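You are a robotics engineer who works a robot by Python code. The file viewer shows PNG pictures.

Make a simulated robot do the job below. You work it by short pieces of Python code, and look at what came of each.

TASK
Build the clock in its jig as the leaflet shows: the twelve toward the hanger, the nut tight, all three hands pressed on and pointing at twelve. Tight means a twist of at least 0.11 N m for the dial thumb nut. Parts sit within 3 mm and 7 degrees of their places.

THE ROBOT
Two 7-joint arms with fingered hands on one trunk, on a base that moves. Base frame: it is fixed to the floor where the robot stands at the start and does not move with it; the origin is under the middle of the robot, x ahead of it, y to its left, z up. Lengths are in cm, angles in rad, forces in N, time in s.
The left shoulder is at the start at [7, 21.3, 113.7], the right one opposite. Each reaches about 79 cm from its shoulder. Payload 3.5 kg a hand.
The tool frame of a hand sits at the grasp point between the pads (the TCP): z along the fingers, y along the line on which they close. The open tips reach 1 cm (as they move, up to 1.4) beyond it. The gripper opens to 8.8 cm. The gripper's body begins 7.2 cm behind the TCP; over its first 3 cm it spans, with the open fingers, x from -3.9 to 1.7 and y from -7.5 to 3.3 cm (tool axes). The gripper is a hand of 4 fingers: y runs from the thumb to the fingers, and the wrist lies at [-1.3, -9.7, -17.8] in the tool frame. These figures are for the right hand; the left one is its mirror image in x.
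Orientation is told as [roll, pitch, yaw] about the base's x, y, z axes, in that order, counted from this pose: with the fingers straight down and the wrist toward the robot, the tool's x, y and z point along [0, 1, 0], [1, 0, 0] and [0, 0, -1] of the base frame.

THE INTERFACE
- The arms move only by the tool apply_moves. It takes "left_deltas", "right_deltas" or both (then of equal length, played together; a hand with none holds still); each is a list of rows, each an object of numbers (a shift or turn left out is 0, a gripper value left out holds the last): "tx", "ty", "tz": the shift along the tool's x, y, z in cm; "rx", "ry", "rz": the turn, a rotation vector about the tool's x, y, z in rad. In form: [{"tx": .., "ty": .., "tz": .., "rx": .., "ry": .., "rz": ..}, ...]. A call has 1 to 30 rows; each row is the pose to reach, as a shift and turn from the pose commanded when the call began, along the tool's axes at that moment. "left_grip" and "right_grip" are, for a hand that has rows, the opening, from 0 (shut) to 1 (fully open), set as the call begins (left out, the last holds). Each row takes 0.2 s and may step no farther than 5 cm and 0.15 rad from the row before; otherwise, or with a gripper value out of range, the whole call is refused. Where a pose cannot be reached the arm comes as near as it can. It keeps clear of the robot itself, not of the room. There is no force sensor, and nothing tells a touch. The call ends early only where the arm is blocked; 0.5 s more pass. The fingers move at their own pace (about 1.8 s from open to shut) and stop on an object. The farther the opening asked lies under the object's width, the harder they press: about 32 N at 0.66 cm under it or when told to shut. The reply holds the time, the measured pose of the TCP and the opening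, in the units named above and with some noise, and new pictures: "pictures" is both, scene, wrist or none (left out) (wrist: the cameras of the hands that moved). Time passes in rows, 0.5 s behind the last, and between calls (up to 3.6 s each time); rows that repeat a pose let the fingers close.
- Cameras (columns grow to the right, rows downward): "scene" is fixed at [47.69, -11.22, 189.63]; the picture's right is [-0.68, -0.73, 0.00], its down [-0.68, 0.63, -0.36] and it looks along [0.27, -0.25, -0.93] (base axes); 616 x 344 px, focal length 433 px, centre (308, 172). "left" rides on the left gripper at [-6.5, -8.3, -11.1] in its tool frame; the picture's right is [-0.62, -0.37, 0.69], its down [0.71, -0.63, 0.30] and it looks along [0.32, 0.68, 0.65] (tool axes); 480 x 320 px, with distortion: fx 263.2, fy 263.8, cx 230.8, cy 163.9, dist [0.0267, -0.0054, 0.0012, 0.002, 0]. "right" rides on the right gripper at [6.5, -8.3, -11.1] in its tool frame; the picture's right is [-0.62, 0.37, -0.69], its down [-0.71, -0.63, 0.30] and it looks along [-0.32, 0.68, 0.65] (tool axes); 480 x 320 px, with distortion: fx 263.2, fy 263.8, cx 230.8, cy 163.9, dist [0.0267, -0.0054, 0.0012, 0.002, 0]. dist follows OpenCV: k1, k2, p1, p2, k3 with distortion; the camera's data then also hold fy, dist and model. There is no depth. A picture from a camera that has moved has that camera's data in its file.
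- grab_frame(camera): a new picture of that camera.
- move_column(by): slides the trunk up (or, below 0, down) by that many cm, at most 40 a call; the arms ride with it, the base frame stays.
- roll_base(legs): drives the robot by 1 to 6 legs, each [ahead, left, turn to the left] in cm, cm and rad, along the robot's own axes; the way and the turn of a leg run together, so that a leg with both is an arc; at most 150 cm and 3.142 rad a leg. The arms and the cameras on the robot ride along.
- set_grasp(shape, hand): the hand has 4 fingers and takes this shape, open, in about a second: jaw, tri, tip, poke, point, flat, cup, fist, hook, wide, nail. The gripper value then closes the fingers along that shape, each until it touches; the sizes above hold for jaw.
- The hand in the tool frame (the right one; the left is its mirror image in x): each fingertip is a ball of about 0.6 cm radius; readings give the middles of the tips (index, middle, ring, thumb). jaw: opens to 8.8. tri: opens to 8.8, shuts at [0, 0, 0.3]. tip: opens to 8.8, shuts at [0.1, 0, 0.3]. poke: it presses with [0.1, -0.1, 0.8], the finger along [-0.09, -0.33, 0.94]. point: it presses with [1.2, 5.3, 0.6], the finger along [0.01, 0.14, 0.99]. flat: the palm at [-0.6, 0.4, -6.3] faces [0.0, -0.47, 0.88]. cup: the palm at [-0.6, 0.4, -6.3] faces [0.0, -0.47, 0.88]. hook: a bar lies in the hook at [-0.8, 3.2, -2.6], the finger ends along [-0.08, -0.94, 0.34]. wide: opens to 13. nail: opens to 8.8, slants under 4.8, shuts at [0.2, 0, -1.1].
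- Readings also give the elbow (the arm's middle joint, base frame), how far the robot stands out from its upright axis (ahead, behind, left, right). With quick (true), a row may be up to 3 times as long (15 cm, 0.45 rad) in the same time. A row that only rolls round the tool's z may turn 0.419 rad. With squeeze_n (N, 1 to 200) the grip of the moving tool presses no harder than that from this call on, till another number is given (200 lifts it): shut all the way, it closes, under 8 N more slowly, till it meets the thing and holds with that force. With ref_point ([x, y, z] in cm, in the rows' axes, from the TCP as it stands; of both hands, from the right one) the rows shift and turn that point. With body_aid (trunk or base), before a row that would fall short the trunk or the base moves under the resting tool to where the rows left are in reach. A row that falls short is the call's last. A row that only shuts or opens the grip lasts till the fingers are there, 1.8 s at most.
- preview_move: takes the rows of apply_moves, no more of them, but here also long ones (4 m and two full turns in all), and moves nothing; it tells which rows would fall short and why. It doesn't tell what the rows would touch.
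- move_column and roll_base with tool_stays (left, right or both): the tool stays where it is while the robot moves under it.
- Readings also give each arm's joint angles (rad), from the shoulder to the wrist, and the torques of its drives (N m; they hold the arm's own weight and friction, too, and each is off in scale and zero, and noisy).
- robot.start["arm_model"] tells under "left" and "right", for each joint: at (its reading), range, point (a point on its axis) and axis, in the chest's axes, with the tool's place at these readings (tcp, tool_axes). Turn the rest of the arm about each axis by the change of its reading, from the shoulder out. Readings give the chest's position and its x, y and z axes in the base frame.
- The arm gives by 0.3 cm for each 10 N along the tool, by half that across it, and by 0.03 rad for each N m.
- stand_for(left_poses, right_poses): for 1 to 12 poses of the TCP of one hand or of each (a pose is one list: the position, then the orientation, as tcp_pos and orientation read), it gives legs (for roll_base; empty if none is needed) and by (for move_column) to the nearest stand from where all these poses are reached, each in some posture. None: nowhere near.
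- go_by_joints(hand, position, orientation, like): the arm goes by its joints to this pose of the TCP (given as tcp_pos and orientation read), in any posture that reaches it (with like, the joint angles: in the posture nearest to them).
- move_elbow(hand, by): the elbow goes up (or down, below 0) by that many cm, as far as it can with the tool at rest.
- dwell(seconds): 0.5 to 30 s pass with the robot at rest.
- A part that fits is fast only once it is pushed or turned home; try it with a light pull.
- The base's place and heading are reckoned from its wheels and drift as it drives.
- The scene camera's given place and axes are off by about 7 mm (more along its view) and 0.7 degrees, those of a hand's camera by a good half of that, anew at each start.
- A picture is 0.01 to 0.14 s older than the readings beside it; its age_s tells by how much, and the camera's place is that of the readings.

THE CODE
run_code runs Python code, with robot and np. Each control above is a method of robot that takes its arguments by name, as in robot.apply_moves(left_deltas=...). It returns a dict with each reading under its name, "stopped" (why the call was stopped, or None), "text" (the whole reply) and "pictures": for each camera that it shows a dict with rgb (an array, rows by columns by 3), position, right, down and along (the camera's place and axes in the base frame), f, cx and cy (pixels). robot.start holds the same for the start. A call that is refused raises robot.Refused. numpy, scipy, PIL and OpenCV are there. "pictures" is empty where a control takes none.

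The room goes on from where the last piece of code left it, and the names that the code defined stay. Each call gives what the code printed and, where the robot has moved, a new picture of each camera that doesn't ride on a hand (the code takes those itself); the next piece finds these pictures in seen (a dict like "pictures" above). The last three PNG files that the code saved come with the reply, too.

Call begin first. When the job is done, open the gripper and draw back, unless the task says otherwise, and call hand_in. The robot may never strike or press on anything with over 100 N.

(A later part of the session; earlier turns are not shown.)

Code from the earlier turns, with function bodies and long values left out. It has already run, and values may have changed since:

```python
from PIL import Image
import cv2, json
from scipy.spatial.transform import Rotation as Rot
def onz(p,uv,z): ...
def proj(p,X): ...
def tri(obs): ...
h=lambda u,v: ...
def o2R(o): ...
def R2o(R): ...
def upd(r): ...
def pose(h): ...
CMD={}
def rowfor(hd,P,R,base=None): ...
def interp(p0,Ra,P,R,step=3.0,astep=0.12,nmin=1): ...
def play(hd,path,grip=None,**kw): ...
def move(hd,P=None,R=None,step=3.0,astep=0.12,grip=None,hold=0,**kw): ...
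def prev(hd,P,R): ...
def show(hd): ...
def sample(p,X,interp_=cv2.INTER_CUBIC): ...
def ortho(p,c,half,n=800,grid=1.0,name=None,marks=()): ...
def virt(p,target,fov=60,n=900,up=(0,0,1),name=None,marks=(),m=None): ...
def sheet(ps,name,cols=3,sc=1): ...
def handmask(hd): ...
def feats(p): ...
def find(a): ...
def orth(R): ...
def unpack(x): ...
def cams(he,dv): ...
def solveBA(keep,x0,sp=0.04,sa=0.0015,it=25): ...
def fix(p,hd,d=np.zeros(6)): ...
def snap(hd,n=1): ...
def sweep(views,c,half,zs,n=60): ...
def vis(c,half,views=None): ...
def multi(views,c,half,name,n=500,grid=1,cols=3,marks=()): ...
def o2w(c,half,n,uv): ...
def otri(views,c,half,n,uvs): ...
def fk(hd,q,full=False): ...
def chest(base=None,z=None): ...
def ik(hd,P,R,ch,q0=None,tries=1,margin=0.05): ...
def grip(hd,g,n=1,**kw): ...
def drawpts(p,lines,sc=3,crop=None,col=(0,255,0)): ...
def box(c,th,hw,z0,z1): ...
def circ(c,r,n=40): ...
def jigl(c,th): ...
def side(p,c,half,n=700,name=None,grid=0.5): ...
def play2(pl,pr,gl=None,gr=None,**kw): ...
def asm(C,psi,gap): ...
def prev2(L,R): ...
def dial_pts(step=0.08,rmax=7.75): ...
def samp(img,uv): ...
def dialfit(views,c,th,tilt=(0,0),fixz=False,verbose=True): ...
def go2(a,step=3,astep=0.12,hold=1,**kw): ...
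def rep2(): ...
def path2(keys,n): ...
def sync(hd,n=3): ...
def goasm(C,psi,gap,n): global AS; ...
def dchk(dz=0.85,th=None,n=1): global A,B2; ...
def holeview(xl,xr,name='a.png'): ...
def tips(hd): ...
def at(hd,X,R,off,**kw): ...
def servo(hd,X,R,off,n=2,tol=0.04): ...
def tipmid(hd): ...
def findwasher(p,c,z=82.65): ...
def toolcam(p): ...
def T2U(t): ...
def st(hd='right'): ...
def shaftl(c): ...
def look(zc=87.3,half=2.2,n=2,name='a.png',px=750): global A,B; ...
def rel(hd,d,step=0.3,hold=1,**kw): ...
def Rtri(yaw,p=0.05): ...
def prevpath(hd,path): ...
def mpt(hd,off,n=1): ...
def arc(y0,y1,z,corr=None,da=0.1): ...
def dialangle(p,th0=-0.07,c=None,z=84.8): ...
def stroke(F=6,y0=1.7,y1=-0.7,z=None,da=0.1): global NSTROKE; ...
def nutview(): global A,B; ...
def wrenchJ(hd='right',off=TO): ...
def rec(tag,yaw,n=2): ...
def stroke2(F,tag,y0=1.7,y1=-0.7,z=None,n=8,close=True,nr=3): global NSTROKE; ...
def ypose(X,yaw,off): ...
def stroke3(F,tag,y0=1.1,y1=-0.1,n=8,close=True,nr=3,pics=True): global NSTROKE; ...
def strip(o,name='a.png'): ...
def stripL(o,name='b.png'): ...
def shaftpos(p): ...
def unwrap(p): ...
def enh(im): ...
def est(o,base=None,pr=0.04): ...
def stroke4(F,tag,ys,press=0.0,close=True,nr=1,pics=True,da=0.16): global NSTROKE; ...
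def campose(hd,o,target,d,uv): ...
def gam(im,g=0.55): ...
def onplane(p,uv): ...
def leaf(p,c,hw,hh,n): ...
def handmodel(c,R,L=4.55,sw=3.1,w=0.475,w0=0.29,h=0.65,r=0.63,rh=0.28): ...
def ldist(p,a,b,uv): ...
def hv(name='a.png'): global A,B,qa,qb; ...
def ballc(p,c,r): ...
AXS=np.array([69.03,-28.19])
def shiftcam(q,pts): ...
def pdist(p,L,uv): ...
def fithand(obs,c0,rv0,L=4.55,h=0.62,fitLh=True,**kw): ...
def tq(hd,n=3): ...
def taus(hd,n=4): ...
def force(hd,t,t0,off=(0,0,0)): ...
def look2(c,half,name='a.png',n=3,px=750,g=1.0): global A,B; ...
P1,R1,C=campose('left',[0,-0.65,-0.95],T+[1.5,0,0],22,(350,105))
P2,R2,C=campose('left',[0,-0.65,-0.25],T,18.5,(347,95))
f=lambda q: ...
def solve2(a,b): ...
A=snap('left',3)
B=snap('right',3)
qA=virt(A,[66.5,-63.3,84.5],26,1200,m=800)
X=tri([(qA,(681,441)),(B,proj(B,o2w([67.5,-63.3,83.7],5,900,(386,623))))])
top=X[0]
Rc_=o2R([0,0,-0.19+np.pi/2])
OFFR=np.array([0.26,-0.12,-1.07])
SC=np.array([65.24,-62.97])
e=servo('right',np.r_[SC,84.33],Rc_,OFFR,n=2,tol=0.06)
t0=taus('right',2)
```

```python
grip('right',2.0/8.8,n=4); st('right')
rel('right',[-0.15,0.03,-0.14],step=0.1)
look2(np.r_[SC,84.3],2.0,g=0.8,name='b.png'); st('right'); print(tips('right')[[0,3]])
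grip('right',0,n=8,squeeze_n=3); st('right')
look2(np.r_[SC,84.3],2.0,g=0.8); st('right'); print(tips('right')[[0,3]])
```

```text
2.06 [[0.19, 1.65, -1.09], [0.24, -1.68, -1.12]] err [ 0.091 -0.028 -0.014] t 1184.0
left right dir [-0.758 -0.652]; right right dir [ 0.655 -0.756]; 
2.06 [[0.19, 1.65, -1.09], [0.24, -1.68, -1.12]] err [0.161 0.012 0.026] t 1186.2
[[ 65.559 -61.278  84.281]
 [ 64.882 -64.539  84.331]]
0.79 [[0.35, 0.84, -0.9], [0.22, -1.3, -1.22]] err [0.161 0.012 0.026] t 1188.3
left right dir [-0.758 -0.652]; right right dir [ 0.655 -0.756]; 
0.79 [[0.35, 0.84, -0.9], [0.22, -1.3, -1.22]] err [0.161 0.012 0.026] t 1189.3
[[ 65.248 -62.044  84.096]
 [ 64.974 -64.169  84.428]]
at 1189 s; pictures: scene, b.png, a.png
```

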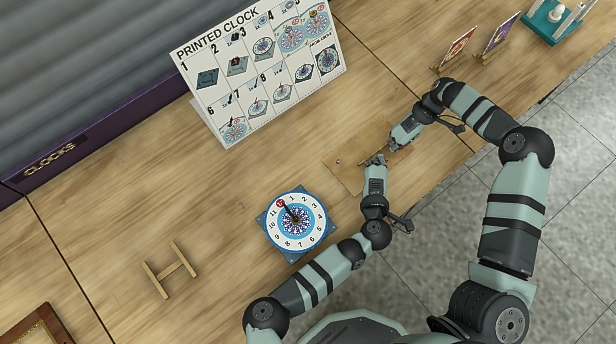

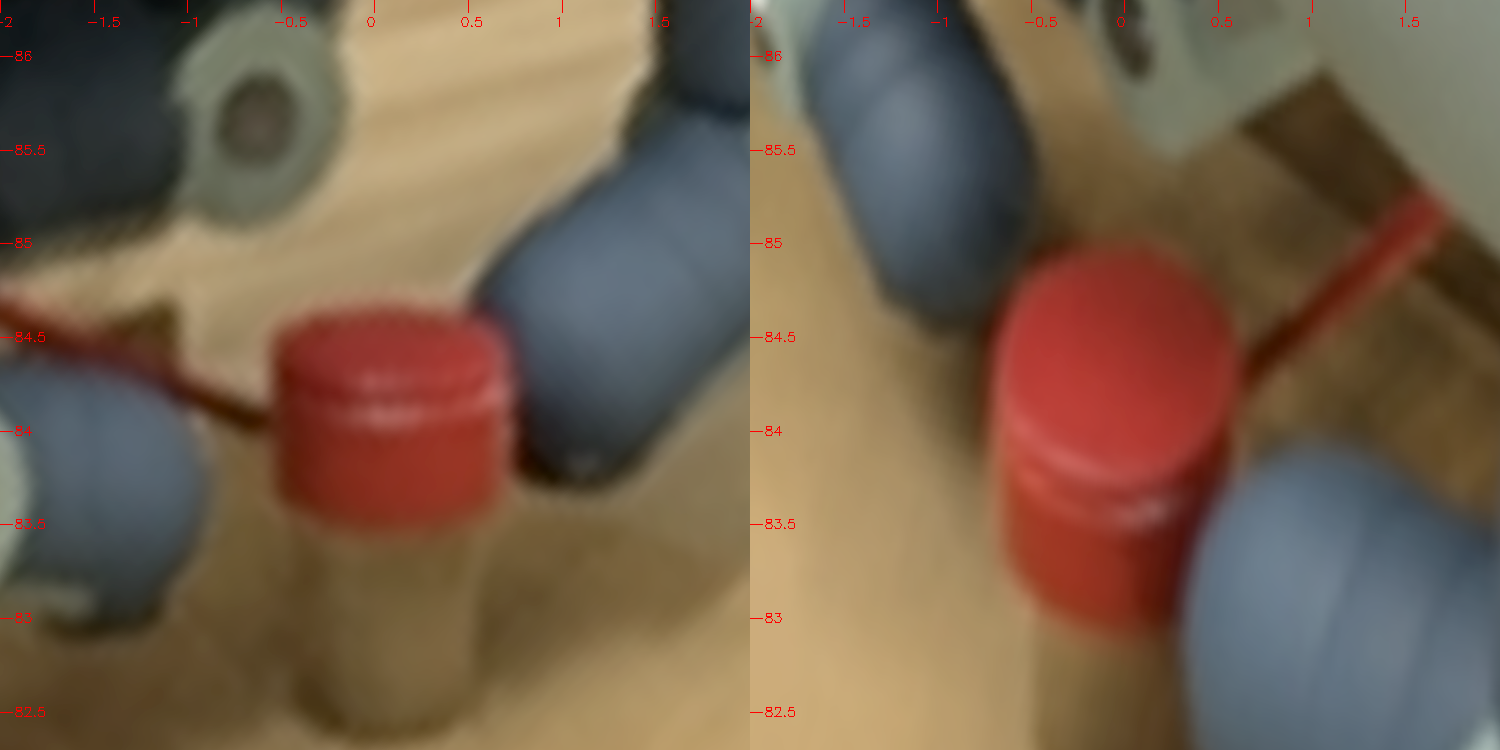

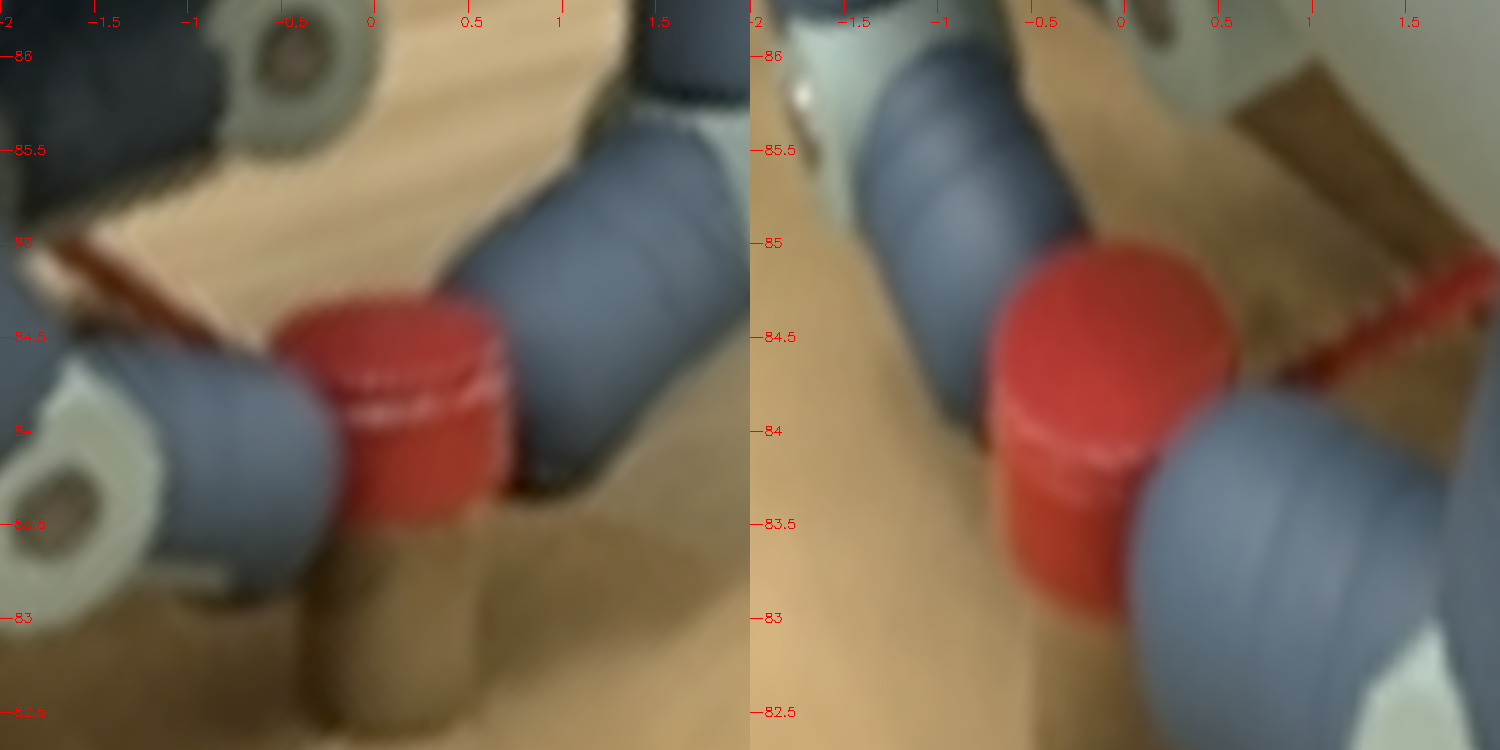

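```python
rel('right',[0,0,1.3],step=0.1)
print(force('right',taus('right',2),t0))
look2(np.r_[SC,85.0],2.0,g=0.8); st('right')
virt(A,[66.5,-63.3,85],26,1200,m=800,name='b.png');
```

```text
[ 0.943  0.552 -0.852]
left right dir [-0.758 -0.652]; right right dir [ 0.658 -0.753]; 
0.75 [[0.35, 0.84, -0.9], [0.2, -1.34, -1.07]] err [ 0.121  0.042 -0.054] t 1194.5
at 1195 s; pictures: scene, a.png, b.png
```

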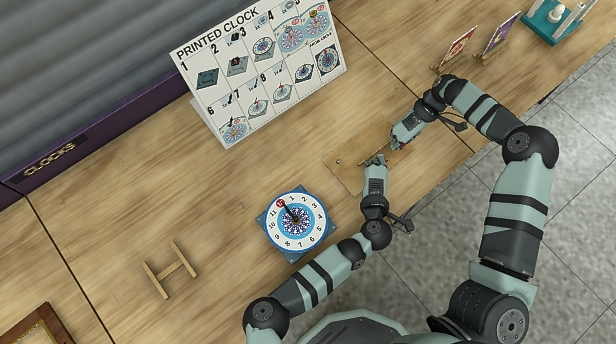

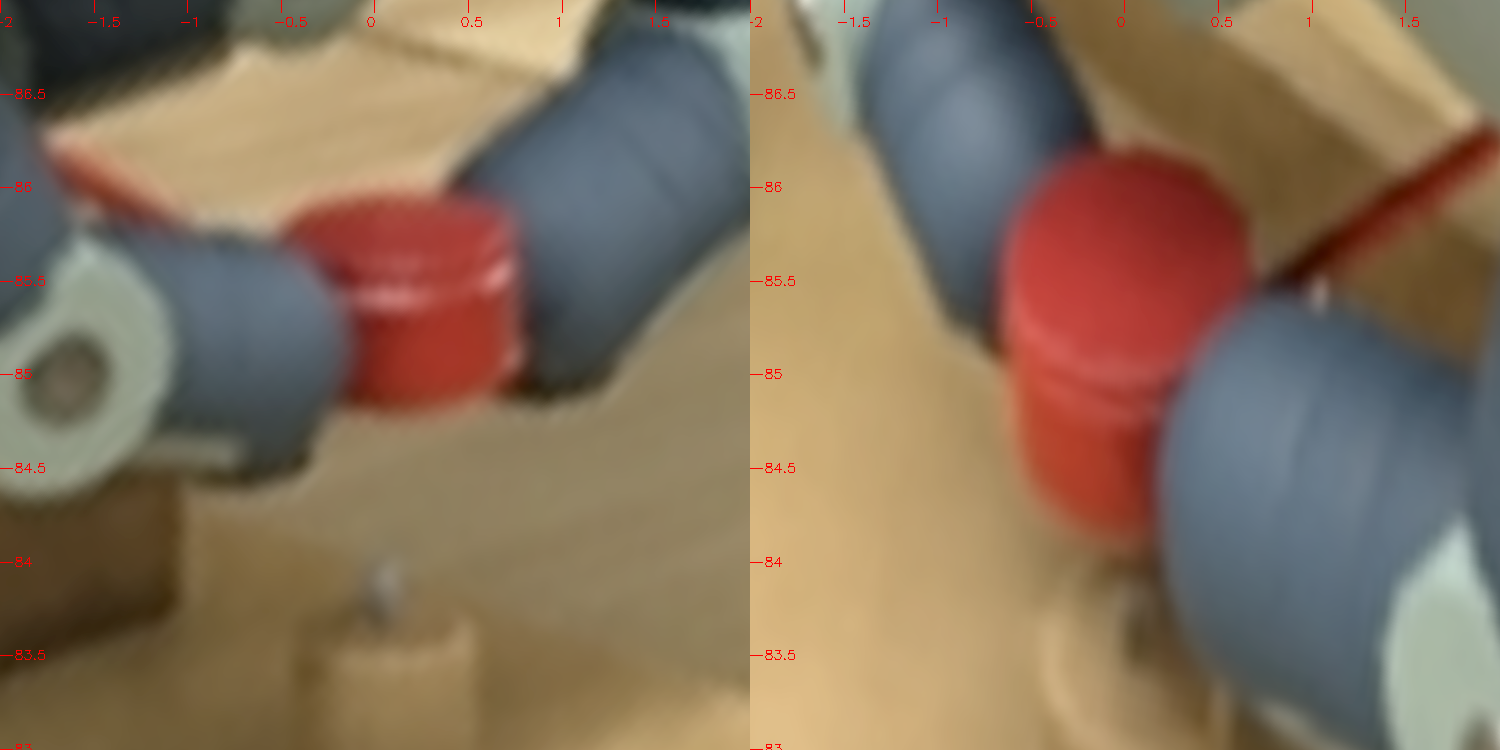

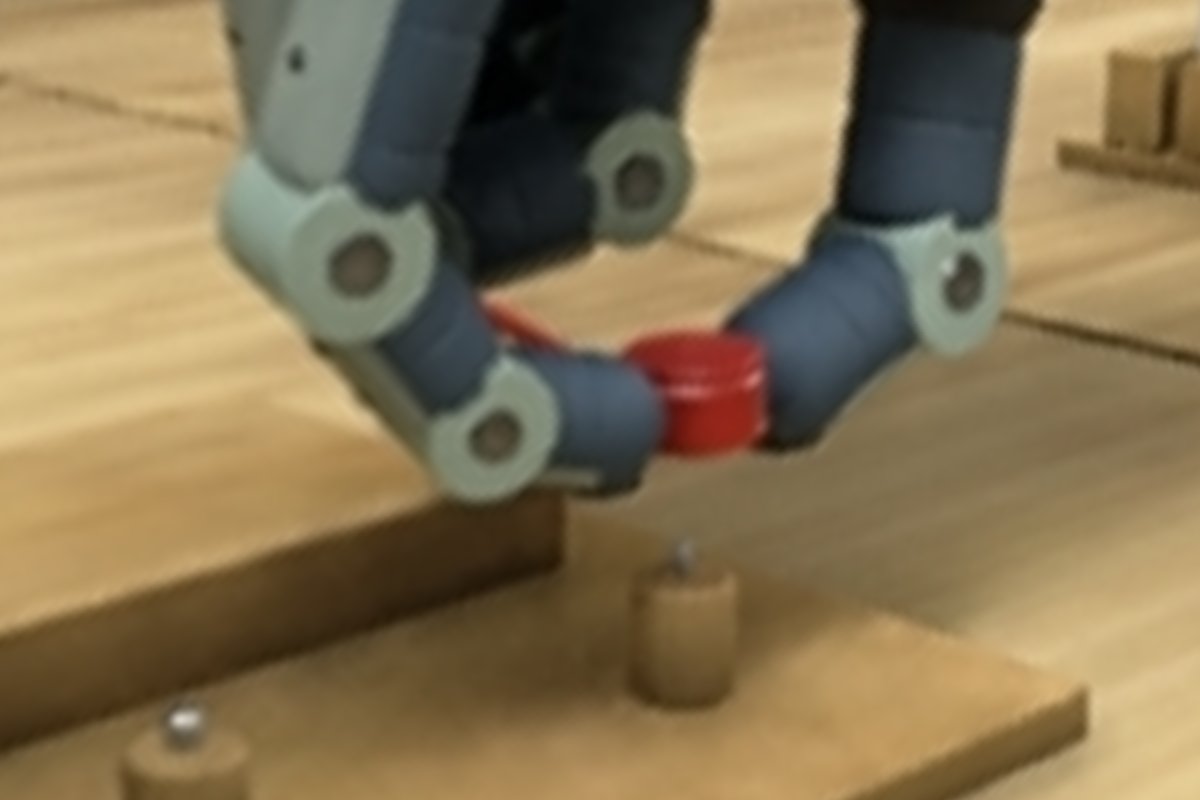

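```python
rel('right',[0,0,2],step=0.4)
rel('left',[0,0,7],step=2,hold=0)
path=interp(*CMD['left'],P1+[0,0,5.5],R1,3,0.1); print(prevpath('left',path)[:100])
play('left',path); move('left',P1,R1,step=1.5,hold=1)
RB=np.array([0.25,-0.25,-0.5])
at('right',np.r_[SC,91],Rc_,RB,step=0.7)
Rs=o2R([0,0,1.70]); Pg=np.r_[AXS,91]-Rs@RB
path=interp(*CMD['right'],Pg,Rs,1.2,0.06); print(len(path),prevpath('right',path[-30:])[:100])
play('right',path+[path[-1]]); st('right')
at('right',np.r_[AXS,89.2],Rs,RB,step=0.3,hold=1)
A=snap('left',3);B=snap('right',3); st('right'); A0=A;B0=B
qA0=virt(A,[71.5,-28.3,88.2],28,1200,name='a.png',m=700); qB0=virt(B,[69.8,-28.3,89],28,1000,name='b.png')
```

```text
every row is in reach
left fingertips at the last pose, as now bent (base frame): [[73.3, -17.8, 97.
30 every row is in reach
right fingertips at the last pose, as now bent (base frame): [[68.9, -27.1, 91
0.75 [[0.35, 0.84, -0.9], [0.2, -1.34, -1.07]] err [ 0.214  0.07  -0.09 ] t 1210.4
0.75 [[0.35, 0.84, -0.9], [0.2, -1.34, -1.07]] err [ 0.024  0.18  -0.08 ] t 1212.9
at 1213 s; pictures: scene, a.png, b.png
```

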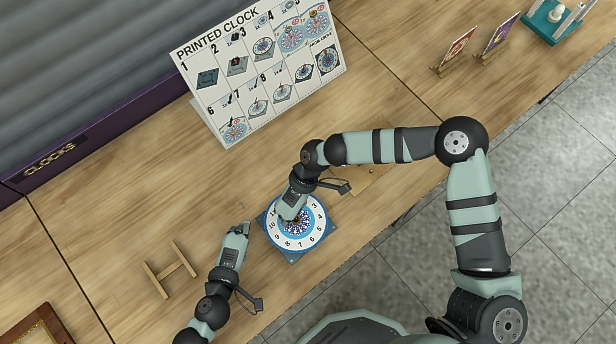

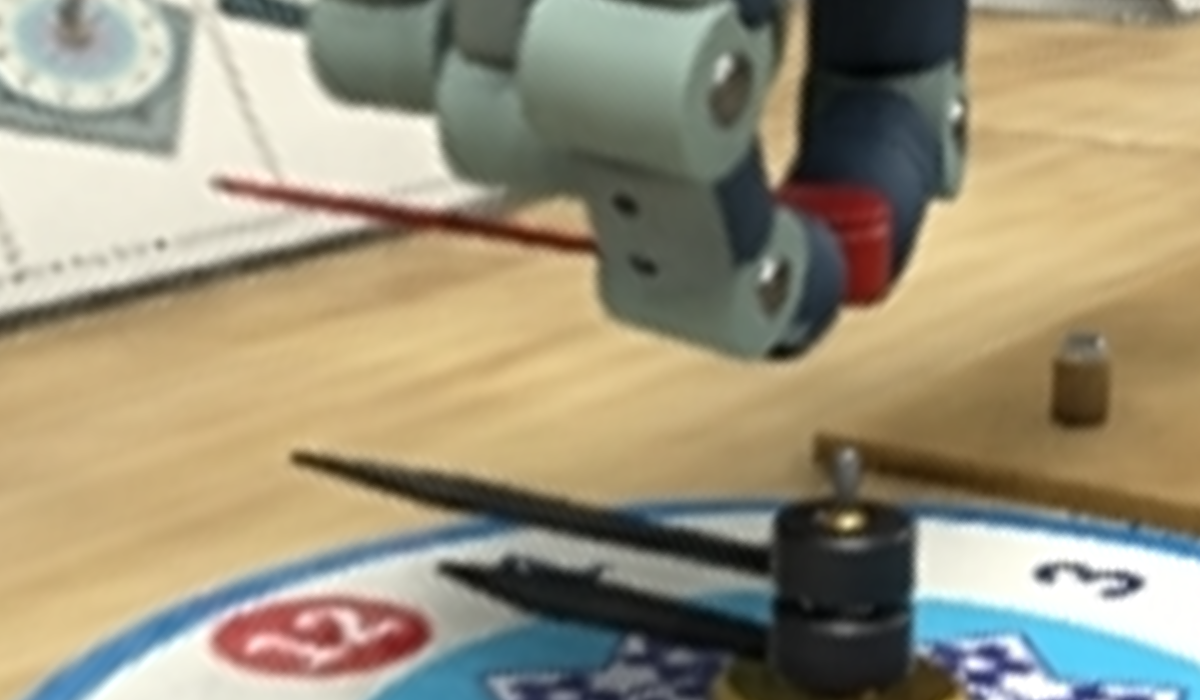

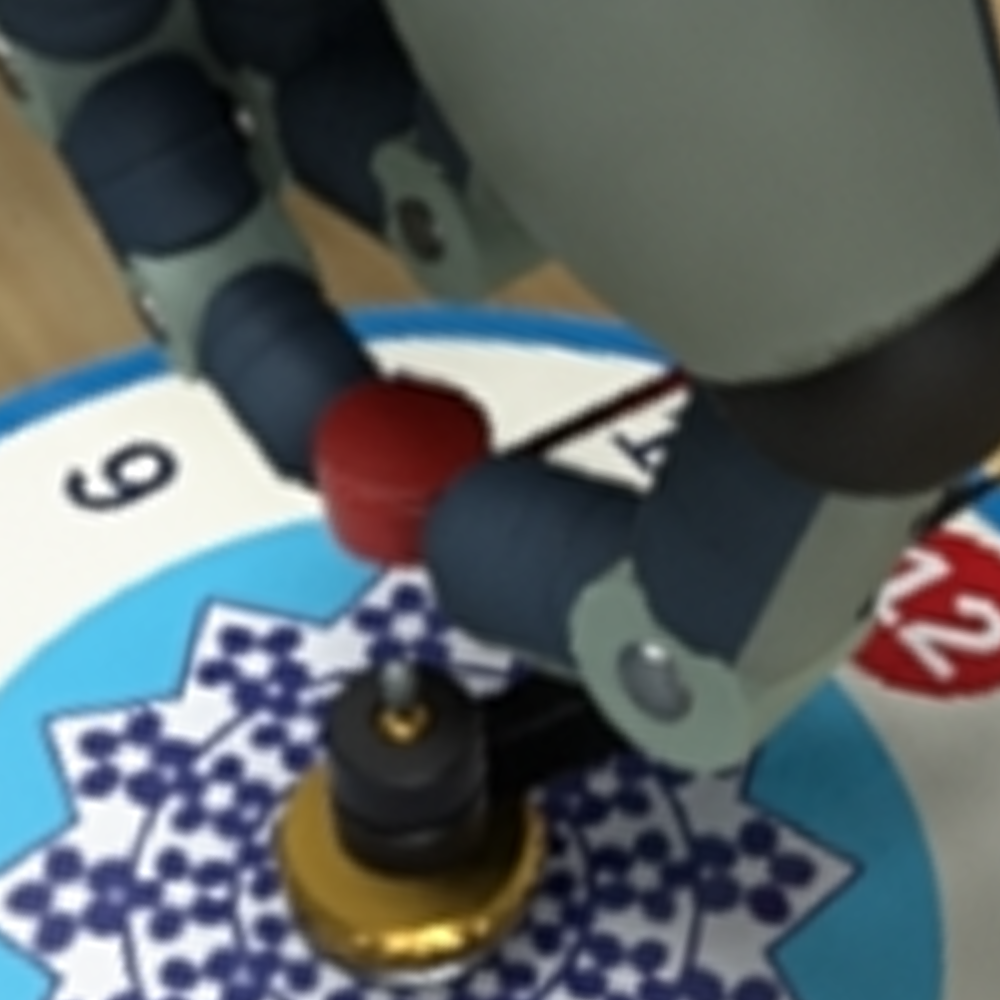

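```python
move('left',[71,-16.5,89.5],[0,-0.65,-0.6],step=1.5); move('left',P2,R2,step=1.2,hold=1)
A=snap('left',3);B=snap('right',3); st('right')
qA=virt(A,[70,-28.3,88],24,1200,m=800); Image.fromarray(gam(qA['rgb'],0.7)).save('a.png')
qB=virt(B,[69.8,-28.3,89],28,1000); Image.fromarray(gam(qB['rgb'],0.55)).save('b.png')
```

```text
0.75 [[0.35, 0.84, -0.9], [0.2, -1.34, -1.07]] err [-0.026 -0.02  -0.16 ] t 1220.3
at 1220 s; pictures: scene, a.png, b.png
```

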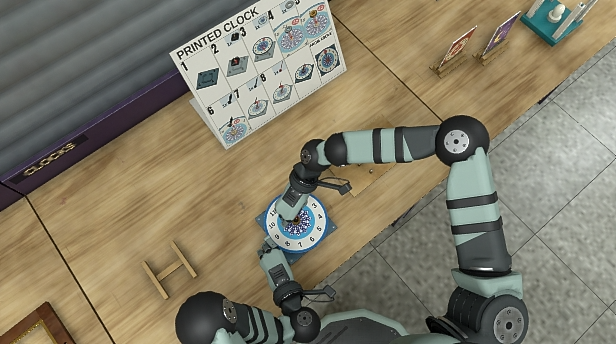

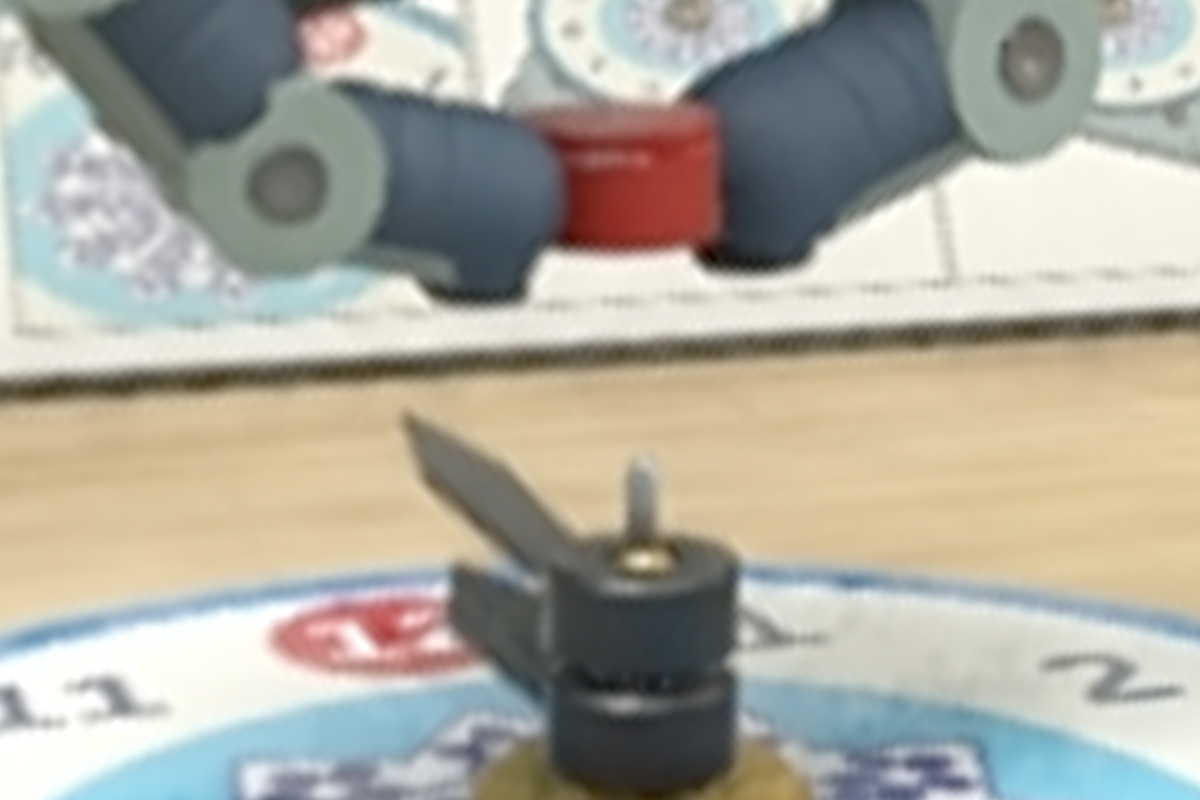

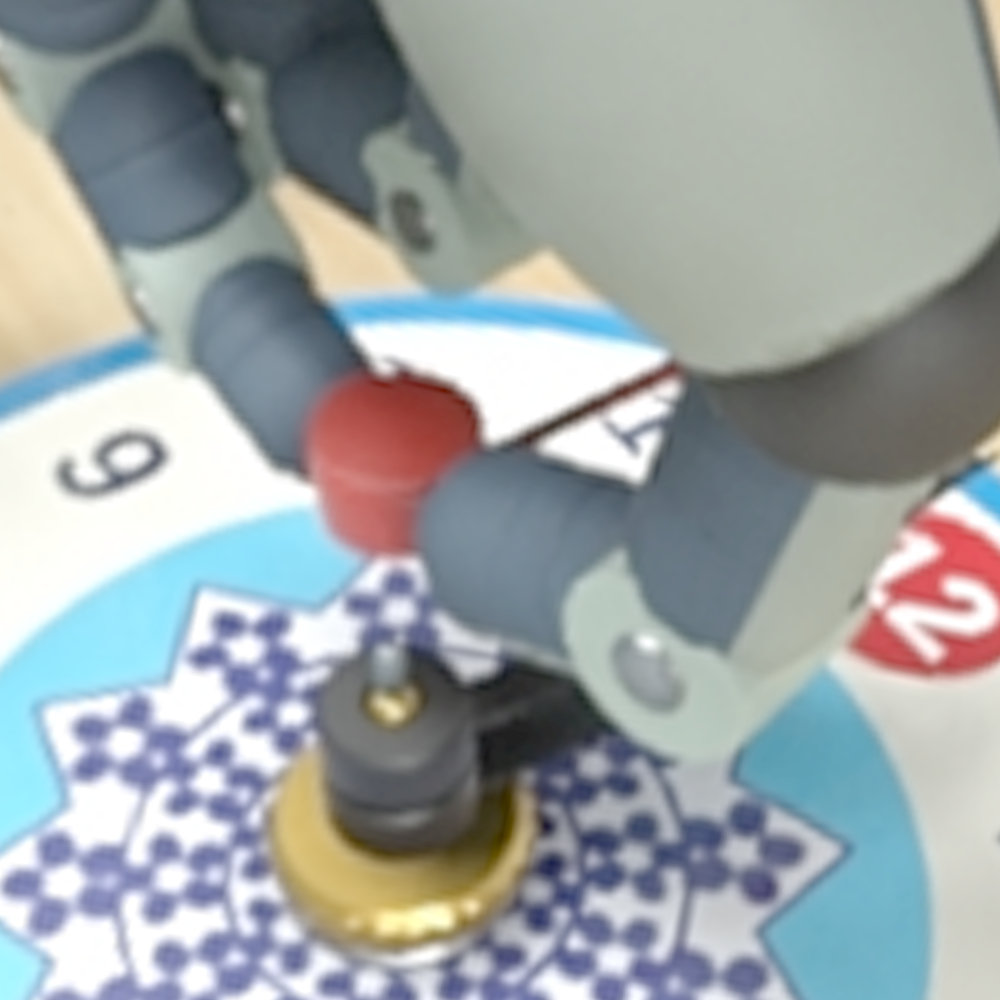

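```python
qA2,s1=shiftcam(qA,[(np.r_[AXS,87.89],(643,455)),(np.r_[AXS,87.19],(645,560))])
qA02,s2=shiftcam(qA0,[(np.r_[AXS,87.89],(846,448)),(np.r_[AXS,87.19],(845,518))])
qB2,s3=shiftcam(qB,[(np.r_[AXS,87.19],(392,703))]); print(s1,s2,s3)
obs=[(qA2,1,u) for u in[(527,115),(620,104),(715,112),(620,136)]]+[(qA2,0,u) for u in[(560,244),(630,253),(720,238)]]
obs+=[(qA02,'tip',(212,181)),(qA02,4,(590,245)),(qA02,1,(890,200)),(qA02,1,(830,185)),(qA02,0,(880,300))]
obs+=[(qB2,1,u) for u in[(305,440),(390,373),(480,420),(370,487),(335,390)]]+[(qB2,0,u) for u in[(325,510),(385,558),(345,543)]]+[(qB2,4,u) for u in[(530,438),(675,370)]]
SK=dict(sw=4.7,w=0.005,w0=0.005,r=0.61,rh=0.1)
x,res,m=fithand(obs,[69.05,-28.15,89.3],[0,0.0,-0.03],L=6.9,h=0.76,**SK); print(x,res.round(0))
Rf=Rot.from_rotvec(x[3:6]).as_matrix(); print(Rf)
f=lambda q:cv2.resize(drawpts(dict(q,rgb=gam(q['rgb'],0.6)),m,1),None,fx=0.8,fy=0.8)
sheet([f(qA2)[:500,:800],f(qA02)[:500,100:900],f(qB2)[150:650,:800]],'a.png',2)
```

```text
[-0.038 -0.039] [-0.101 -0.189] [ 0.184 -0.147]
[ 69.275 -28.111  89.32   -0.029  -0.023  -0.026   6.921   0.747] [ 0.  2.  4.  3.  5.  1.  8.  0.  1.  3.  4.  1.  4.  6.  2.  1.  2.  4.  3.  5.  5.  0.  1.  1. -1.]
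[[ 0.999  0.026 -0.022]
 [-0.026  0.999  0.029]
 [ 0.023 -0.029  0.999]]
at 1220 s; pictures: a.png
```

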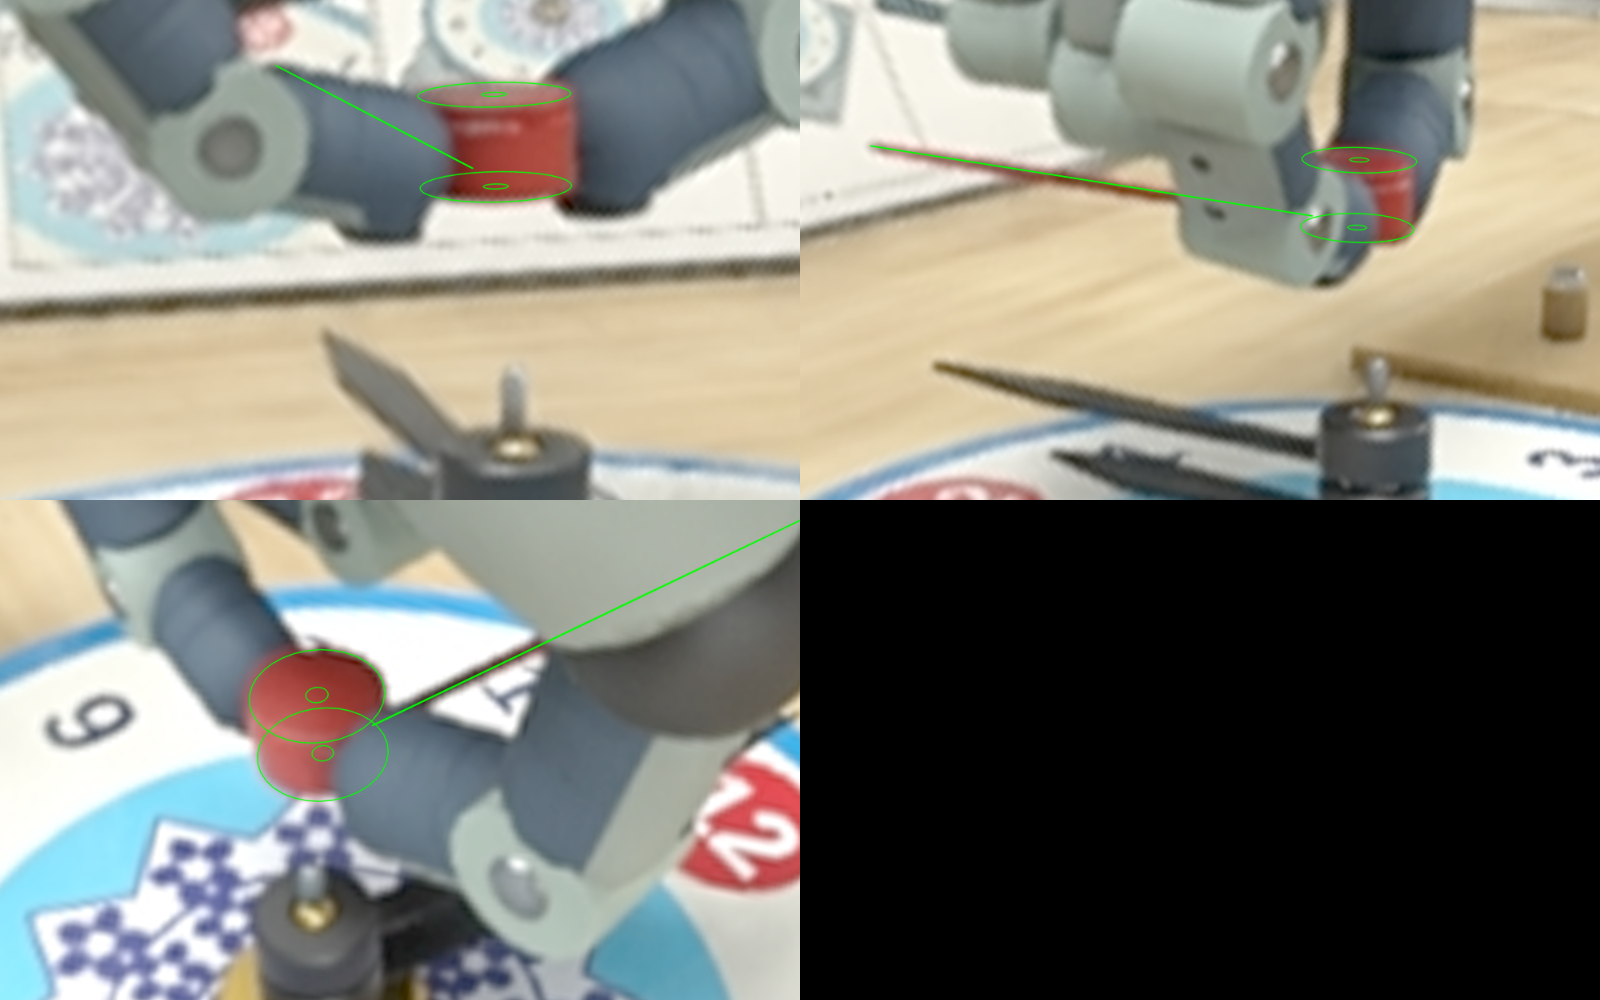

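```python
c=np.array([69.25,-28.13,89.32]); Rt=Rot.from_euler('z',-0.04).as_matrix(); dR=Rt@Rf.T
P0,R0=CMD['right']; RB2=R0.T@(c-P0); Rs2=dR@R0; print(RB2,R2o(Rs2))
path=[]
for s_ in np.linspace(0,1,7)[1:]:
    Rr=Rot.from_rotvec(Rot.from_matrix(dR).as_rotvec()*s_).as_matrix()@R0; cs=c+(np.r_[AXS,88.3]-c)*s_
    path.append((cs-Rr@RB2,Rr))
play('right',path+[path[-1]])
look2(np.r_[AXS,88.0],1.6,g=0.7); st('right')
```

```text
[ 0.024 -0.219 -0.62 ] [ 0.018 -0.032  1.686]
left right dir [-0.375 -0.927]; right right dir [ 0.859 -0.513]; 
0.75 [[0.35, 0.84, -0.9], [0.2, -1.34, -1.07]] err [-0.015  0.091 -0.087] t 1223.3
at 1223 s; pictures: scene, a.png
```

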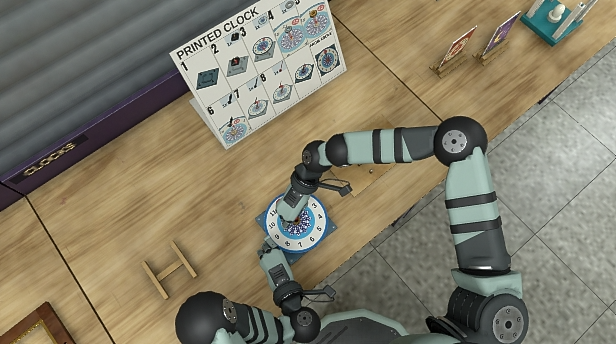

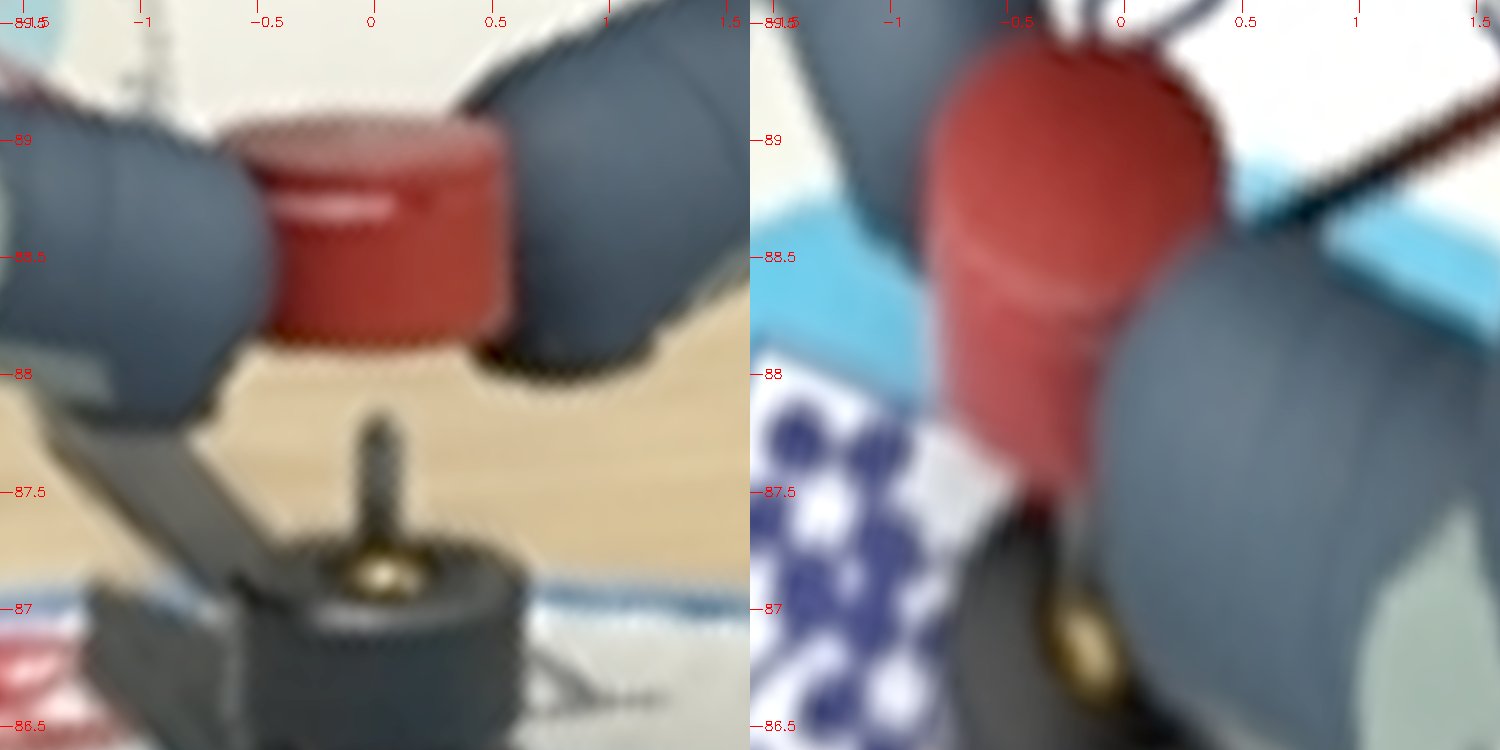

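```python
d=solve2(0.04,0.02);print(d)
t0=taus('right',2)
rel('right',np.r_[d,-0.27],step=0.06)
print(force('right',taus('right',2),t0))
look2(np.r_[AXS,87.9],1.5,g=0.7); st('right')
```

```text
[-0.002 -0.042]
[-0.245 -0.474  0.652]
left right dir [-0.375 -0.927]; right right dir [ 0.862 -0.506]; 
0.75 [[0.35, 0.84, -0.9], [0.2, -1.34, -1.07]] err [0.057 0.144 0.033] t 1227.7
at 1228 s; pictures: scene, a.png
```

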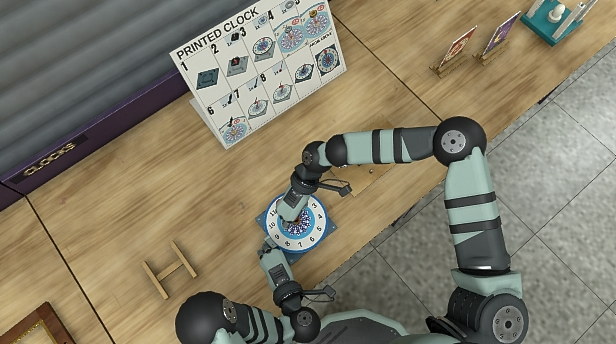

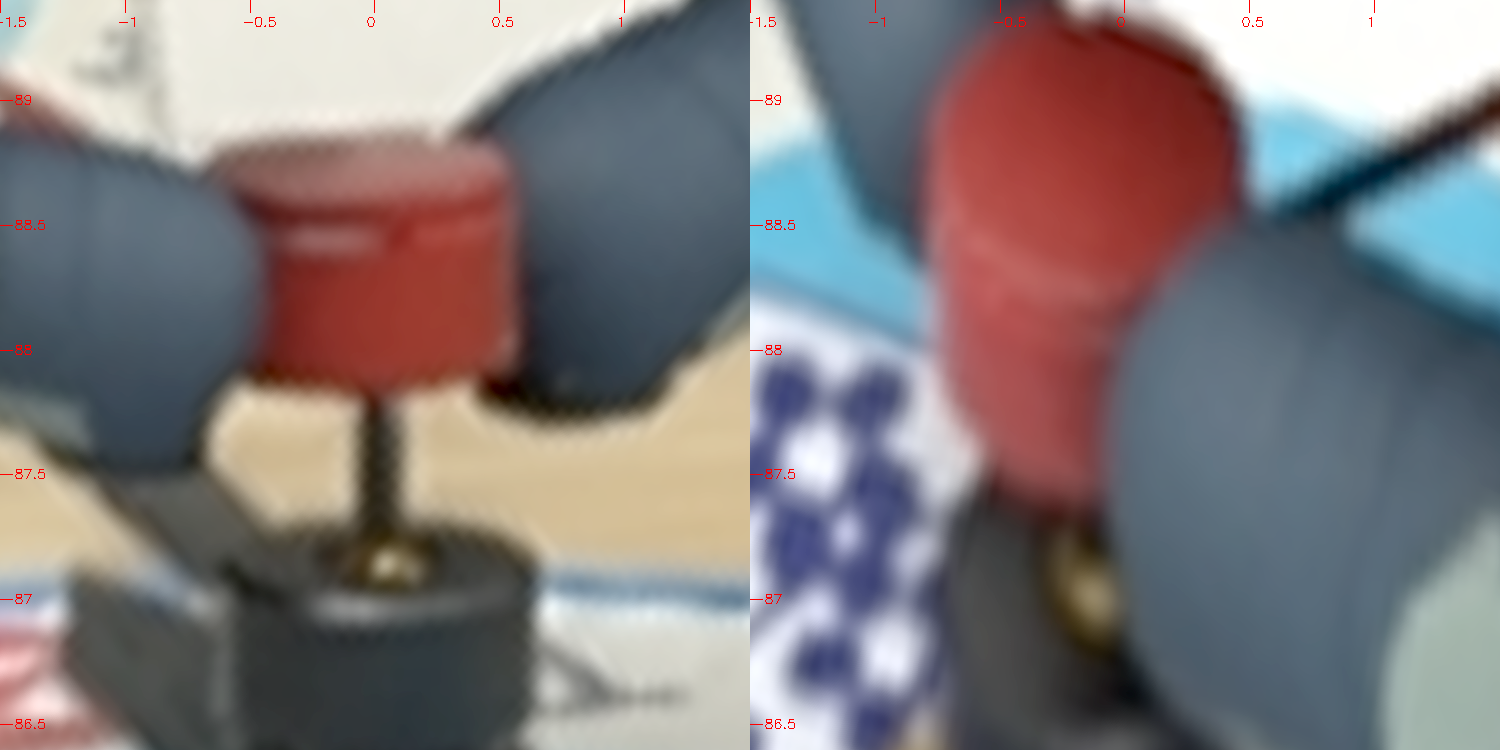

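```python
d=solve2(0.04,0.0);print(d)
rel('right',np.r_[d,-0.02],step=0.06)
A=snap('left',2); im0=gam(side(A,np.r_[AXS,87.7],1.5,750,grid=0.25),0.7)
t0=taus('right',2)
rel('right',[0,0,-0.27],step=0.05)
print(force('right',taus('right',2),t0))
look2(np.r_[AXS,87.7],1.5,g=0.7); st('right'); Image.fromarray(im0).save('b.png')
```

```text
[-0.02  -0.035]
[ 0.163  0.047 -1.327]
left right dir [-0.375 -0.927]; right right dir [ 0.857 -0.515]; 
0.77 [[0.35, 0.84, -0.9], [0.2, -1.34, -1.07]] err [ 0.127  0.009 -0.007] t 1233.2
at 1233 s; pictures: scene, a.png, b.png
```

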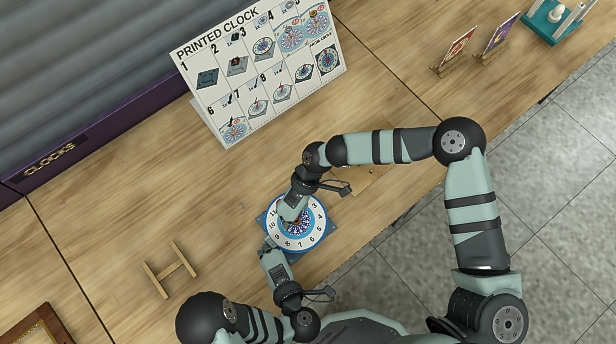

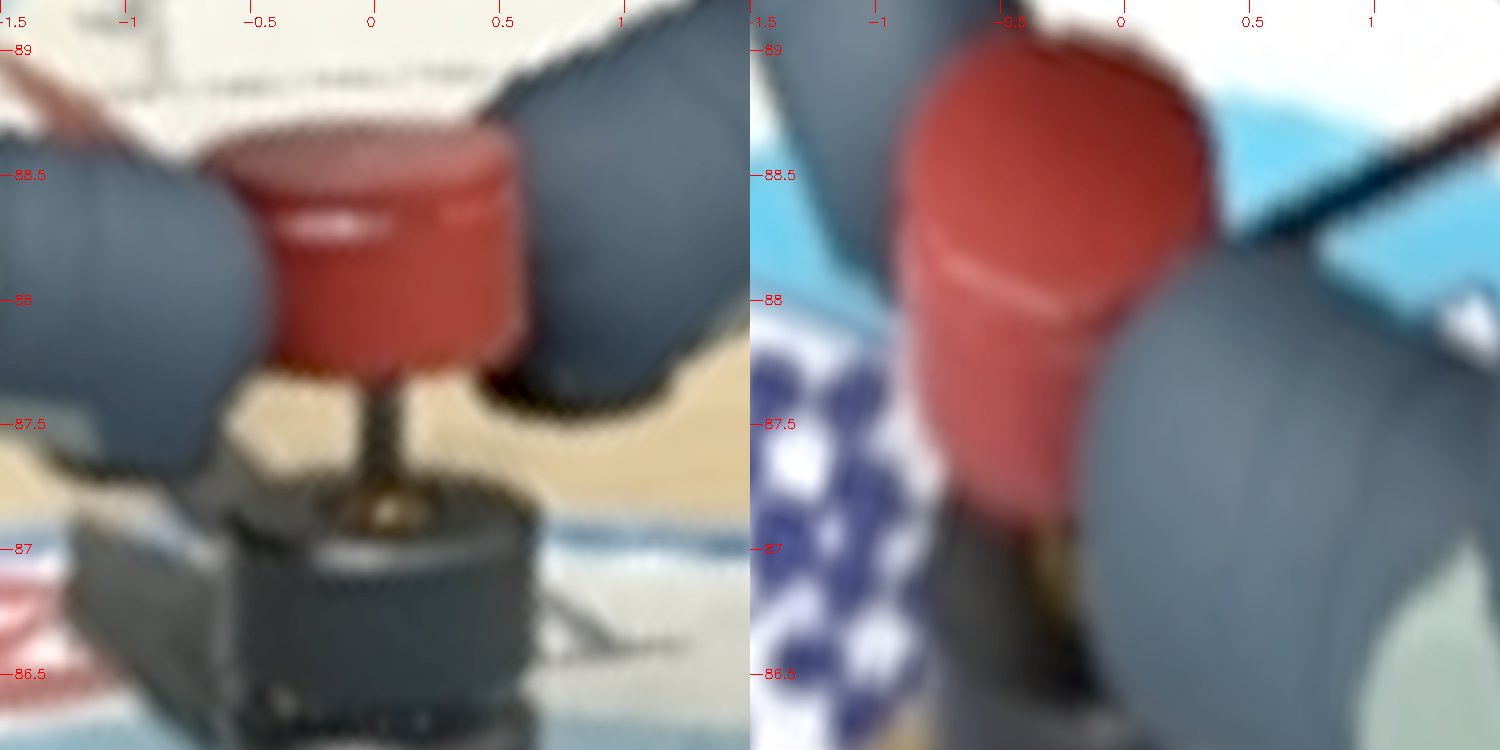

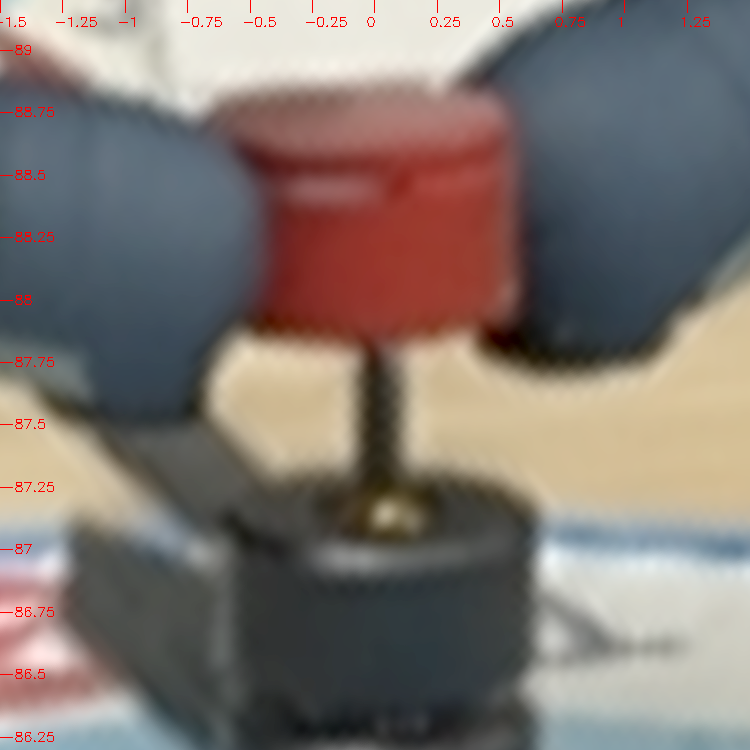

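```python
d=solve2(0.02,0.09);print(d)
rel('right',[0,0,0.13],step=0.07,hold=0)
rel('right',np.r_[d,0],step=0.06)
print(force('right',taus('right',2),t0))
def rel2(c=None,half=1.3,z=87.7):
    look2(np.r_[AXS,z],half,g=0.7)
rel2(); st('right')
```

```text
[ 0.074 -0.052]
[-0.004  0.22  -0.201]
left right dir [-0.375 -0.927]; right right dir [ 0.864 -0.504]; 
0.78 [[0.35, 0.84, -0.9], [0.2, -1.34, -1.07]] err [ 0.033  0.07  -0.037] t 1236.7
at 1237 s; pictures: scene, a.png
```

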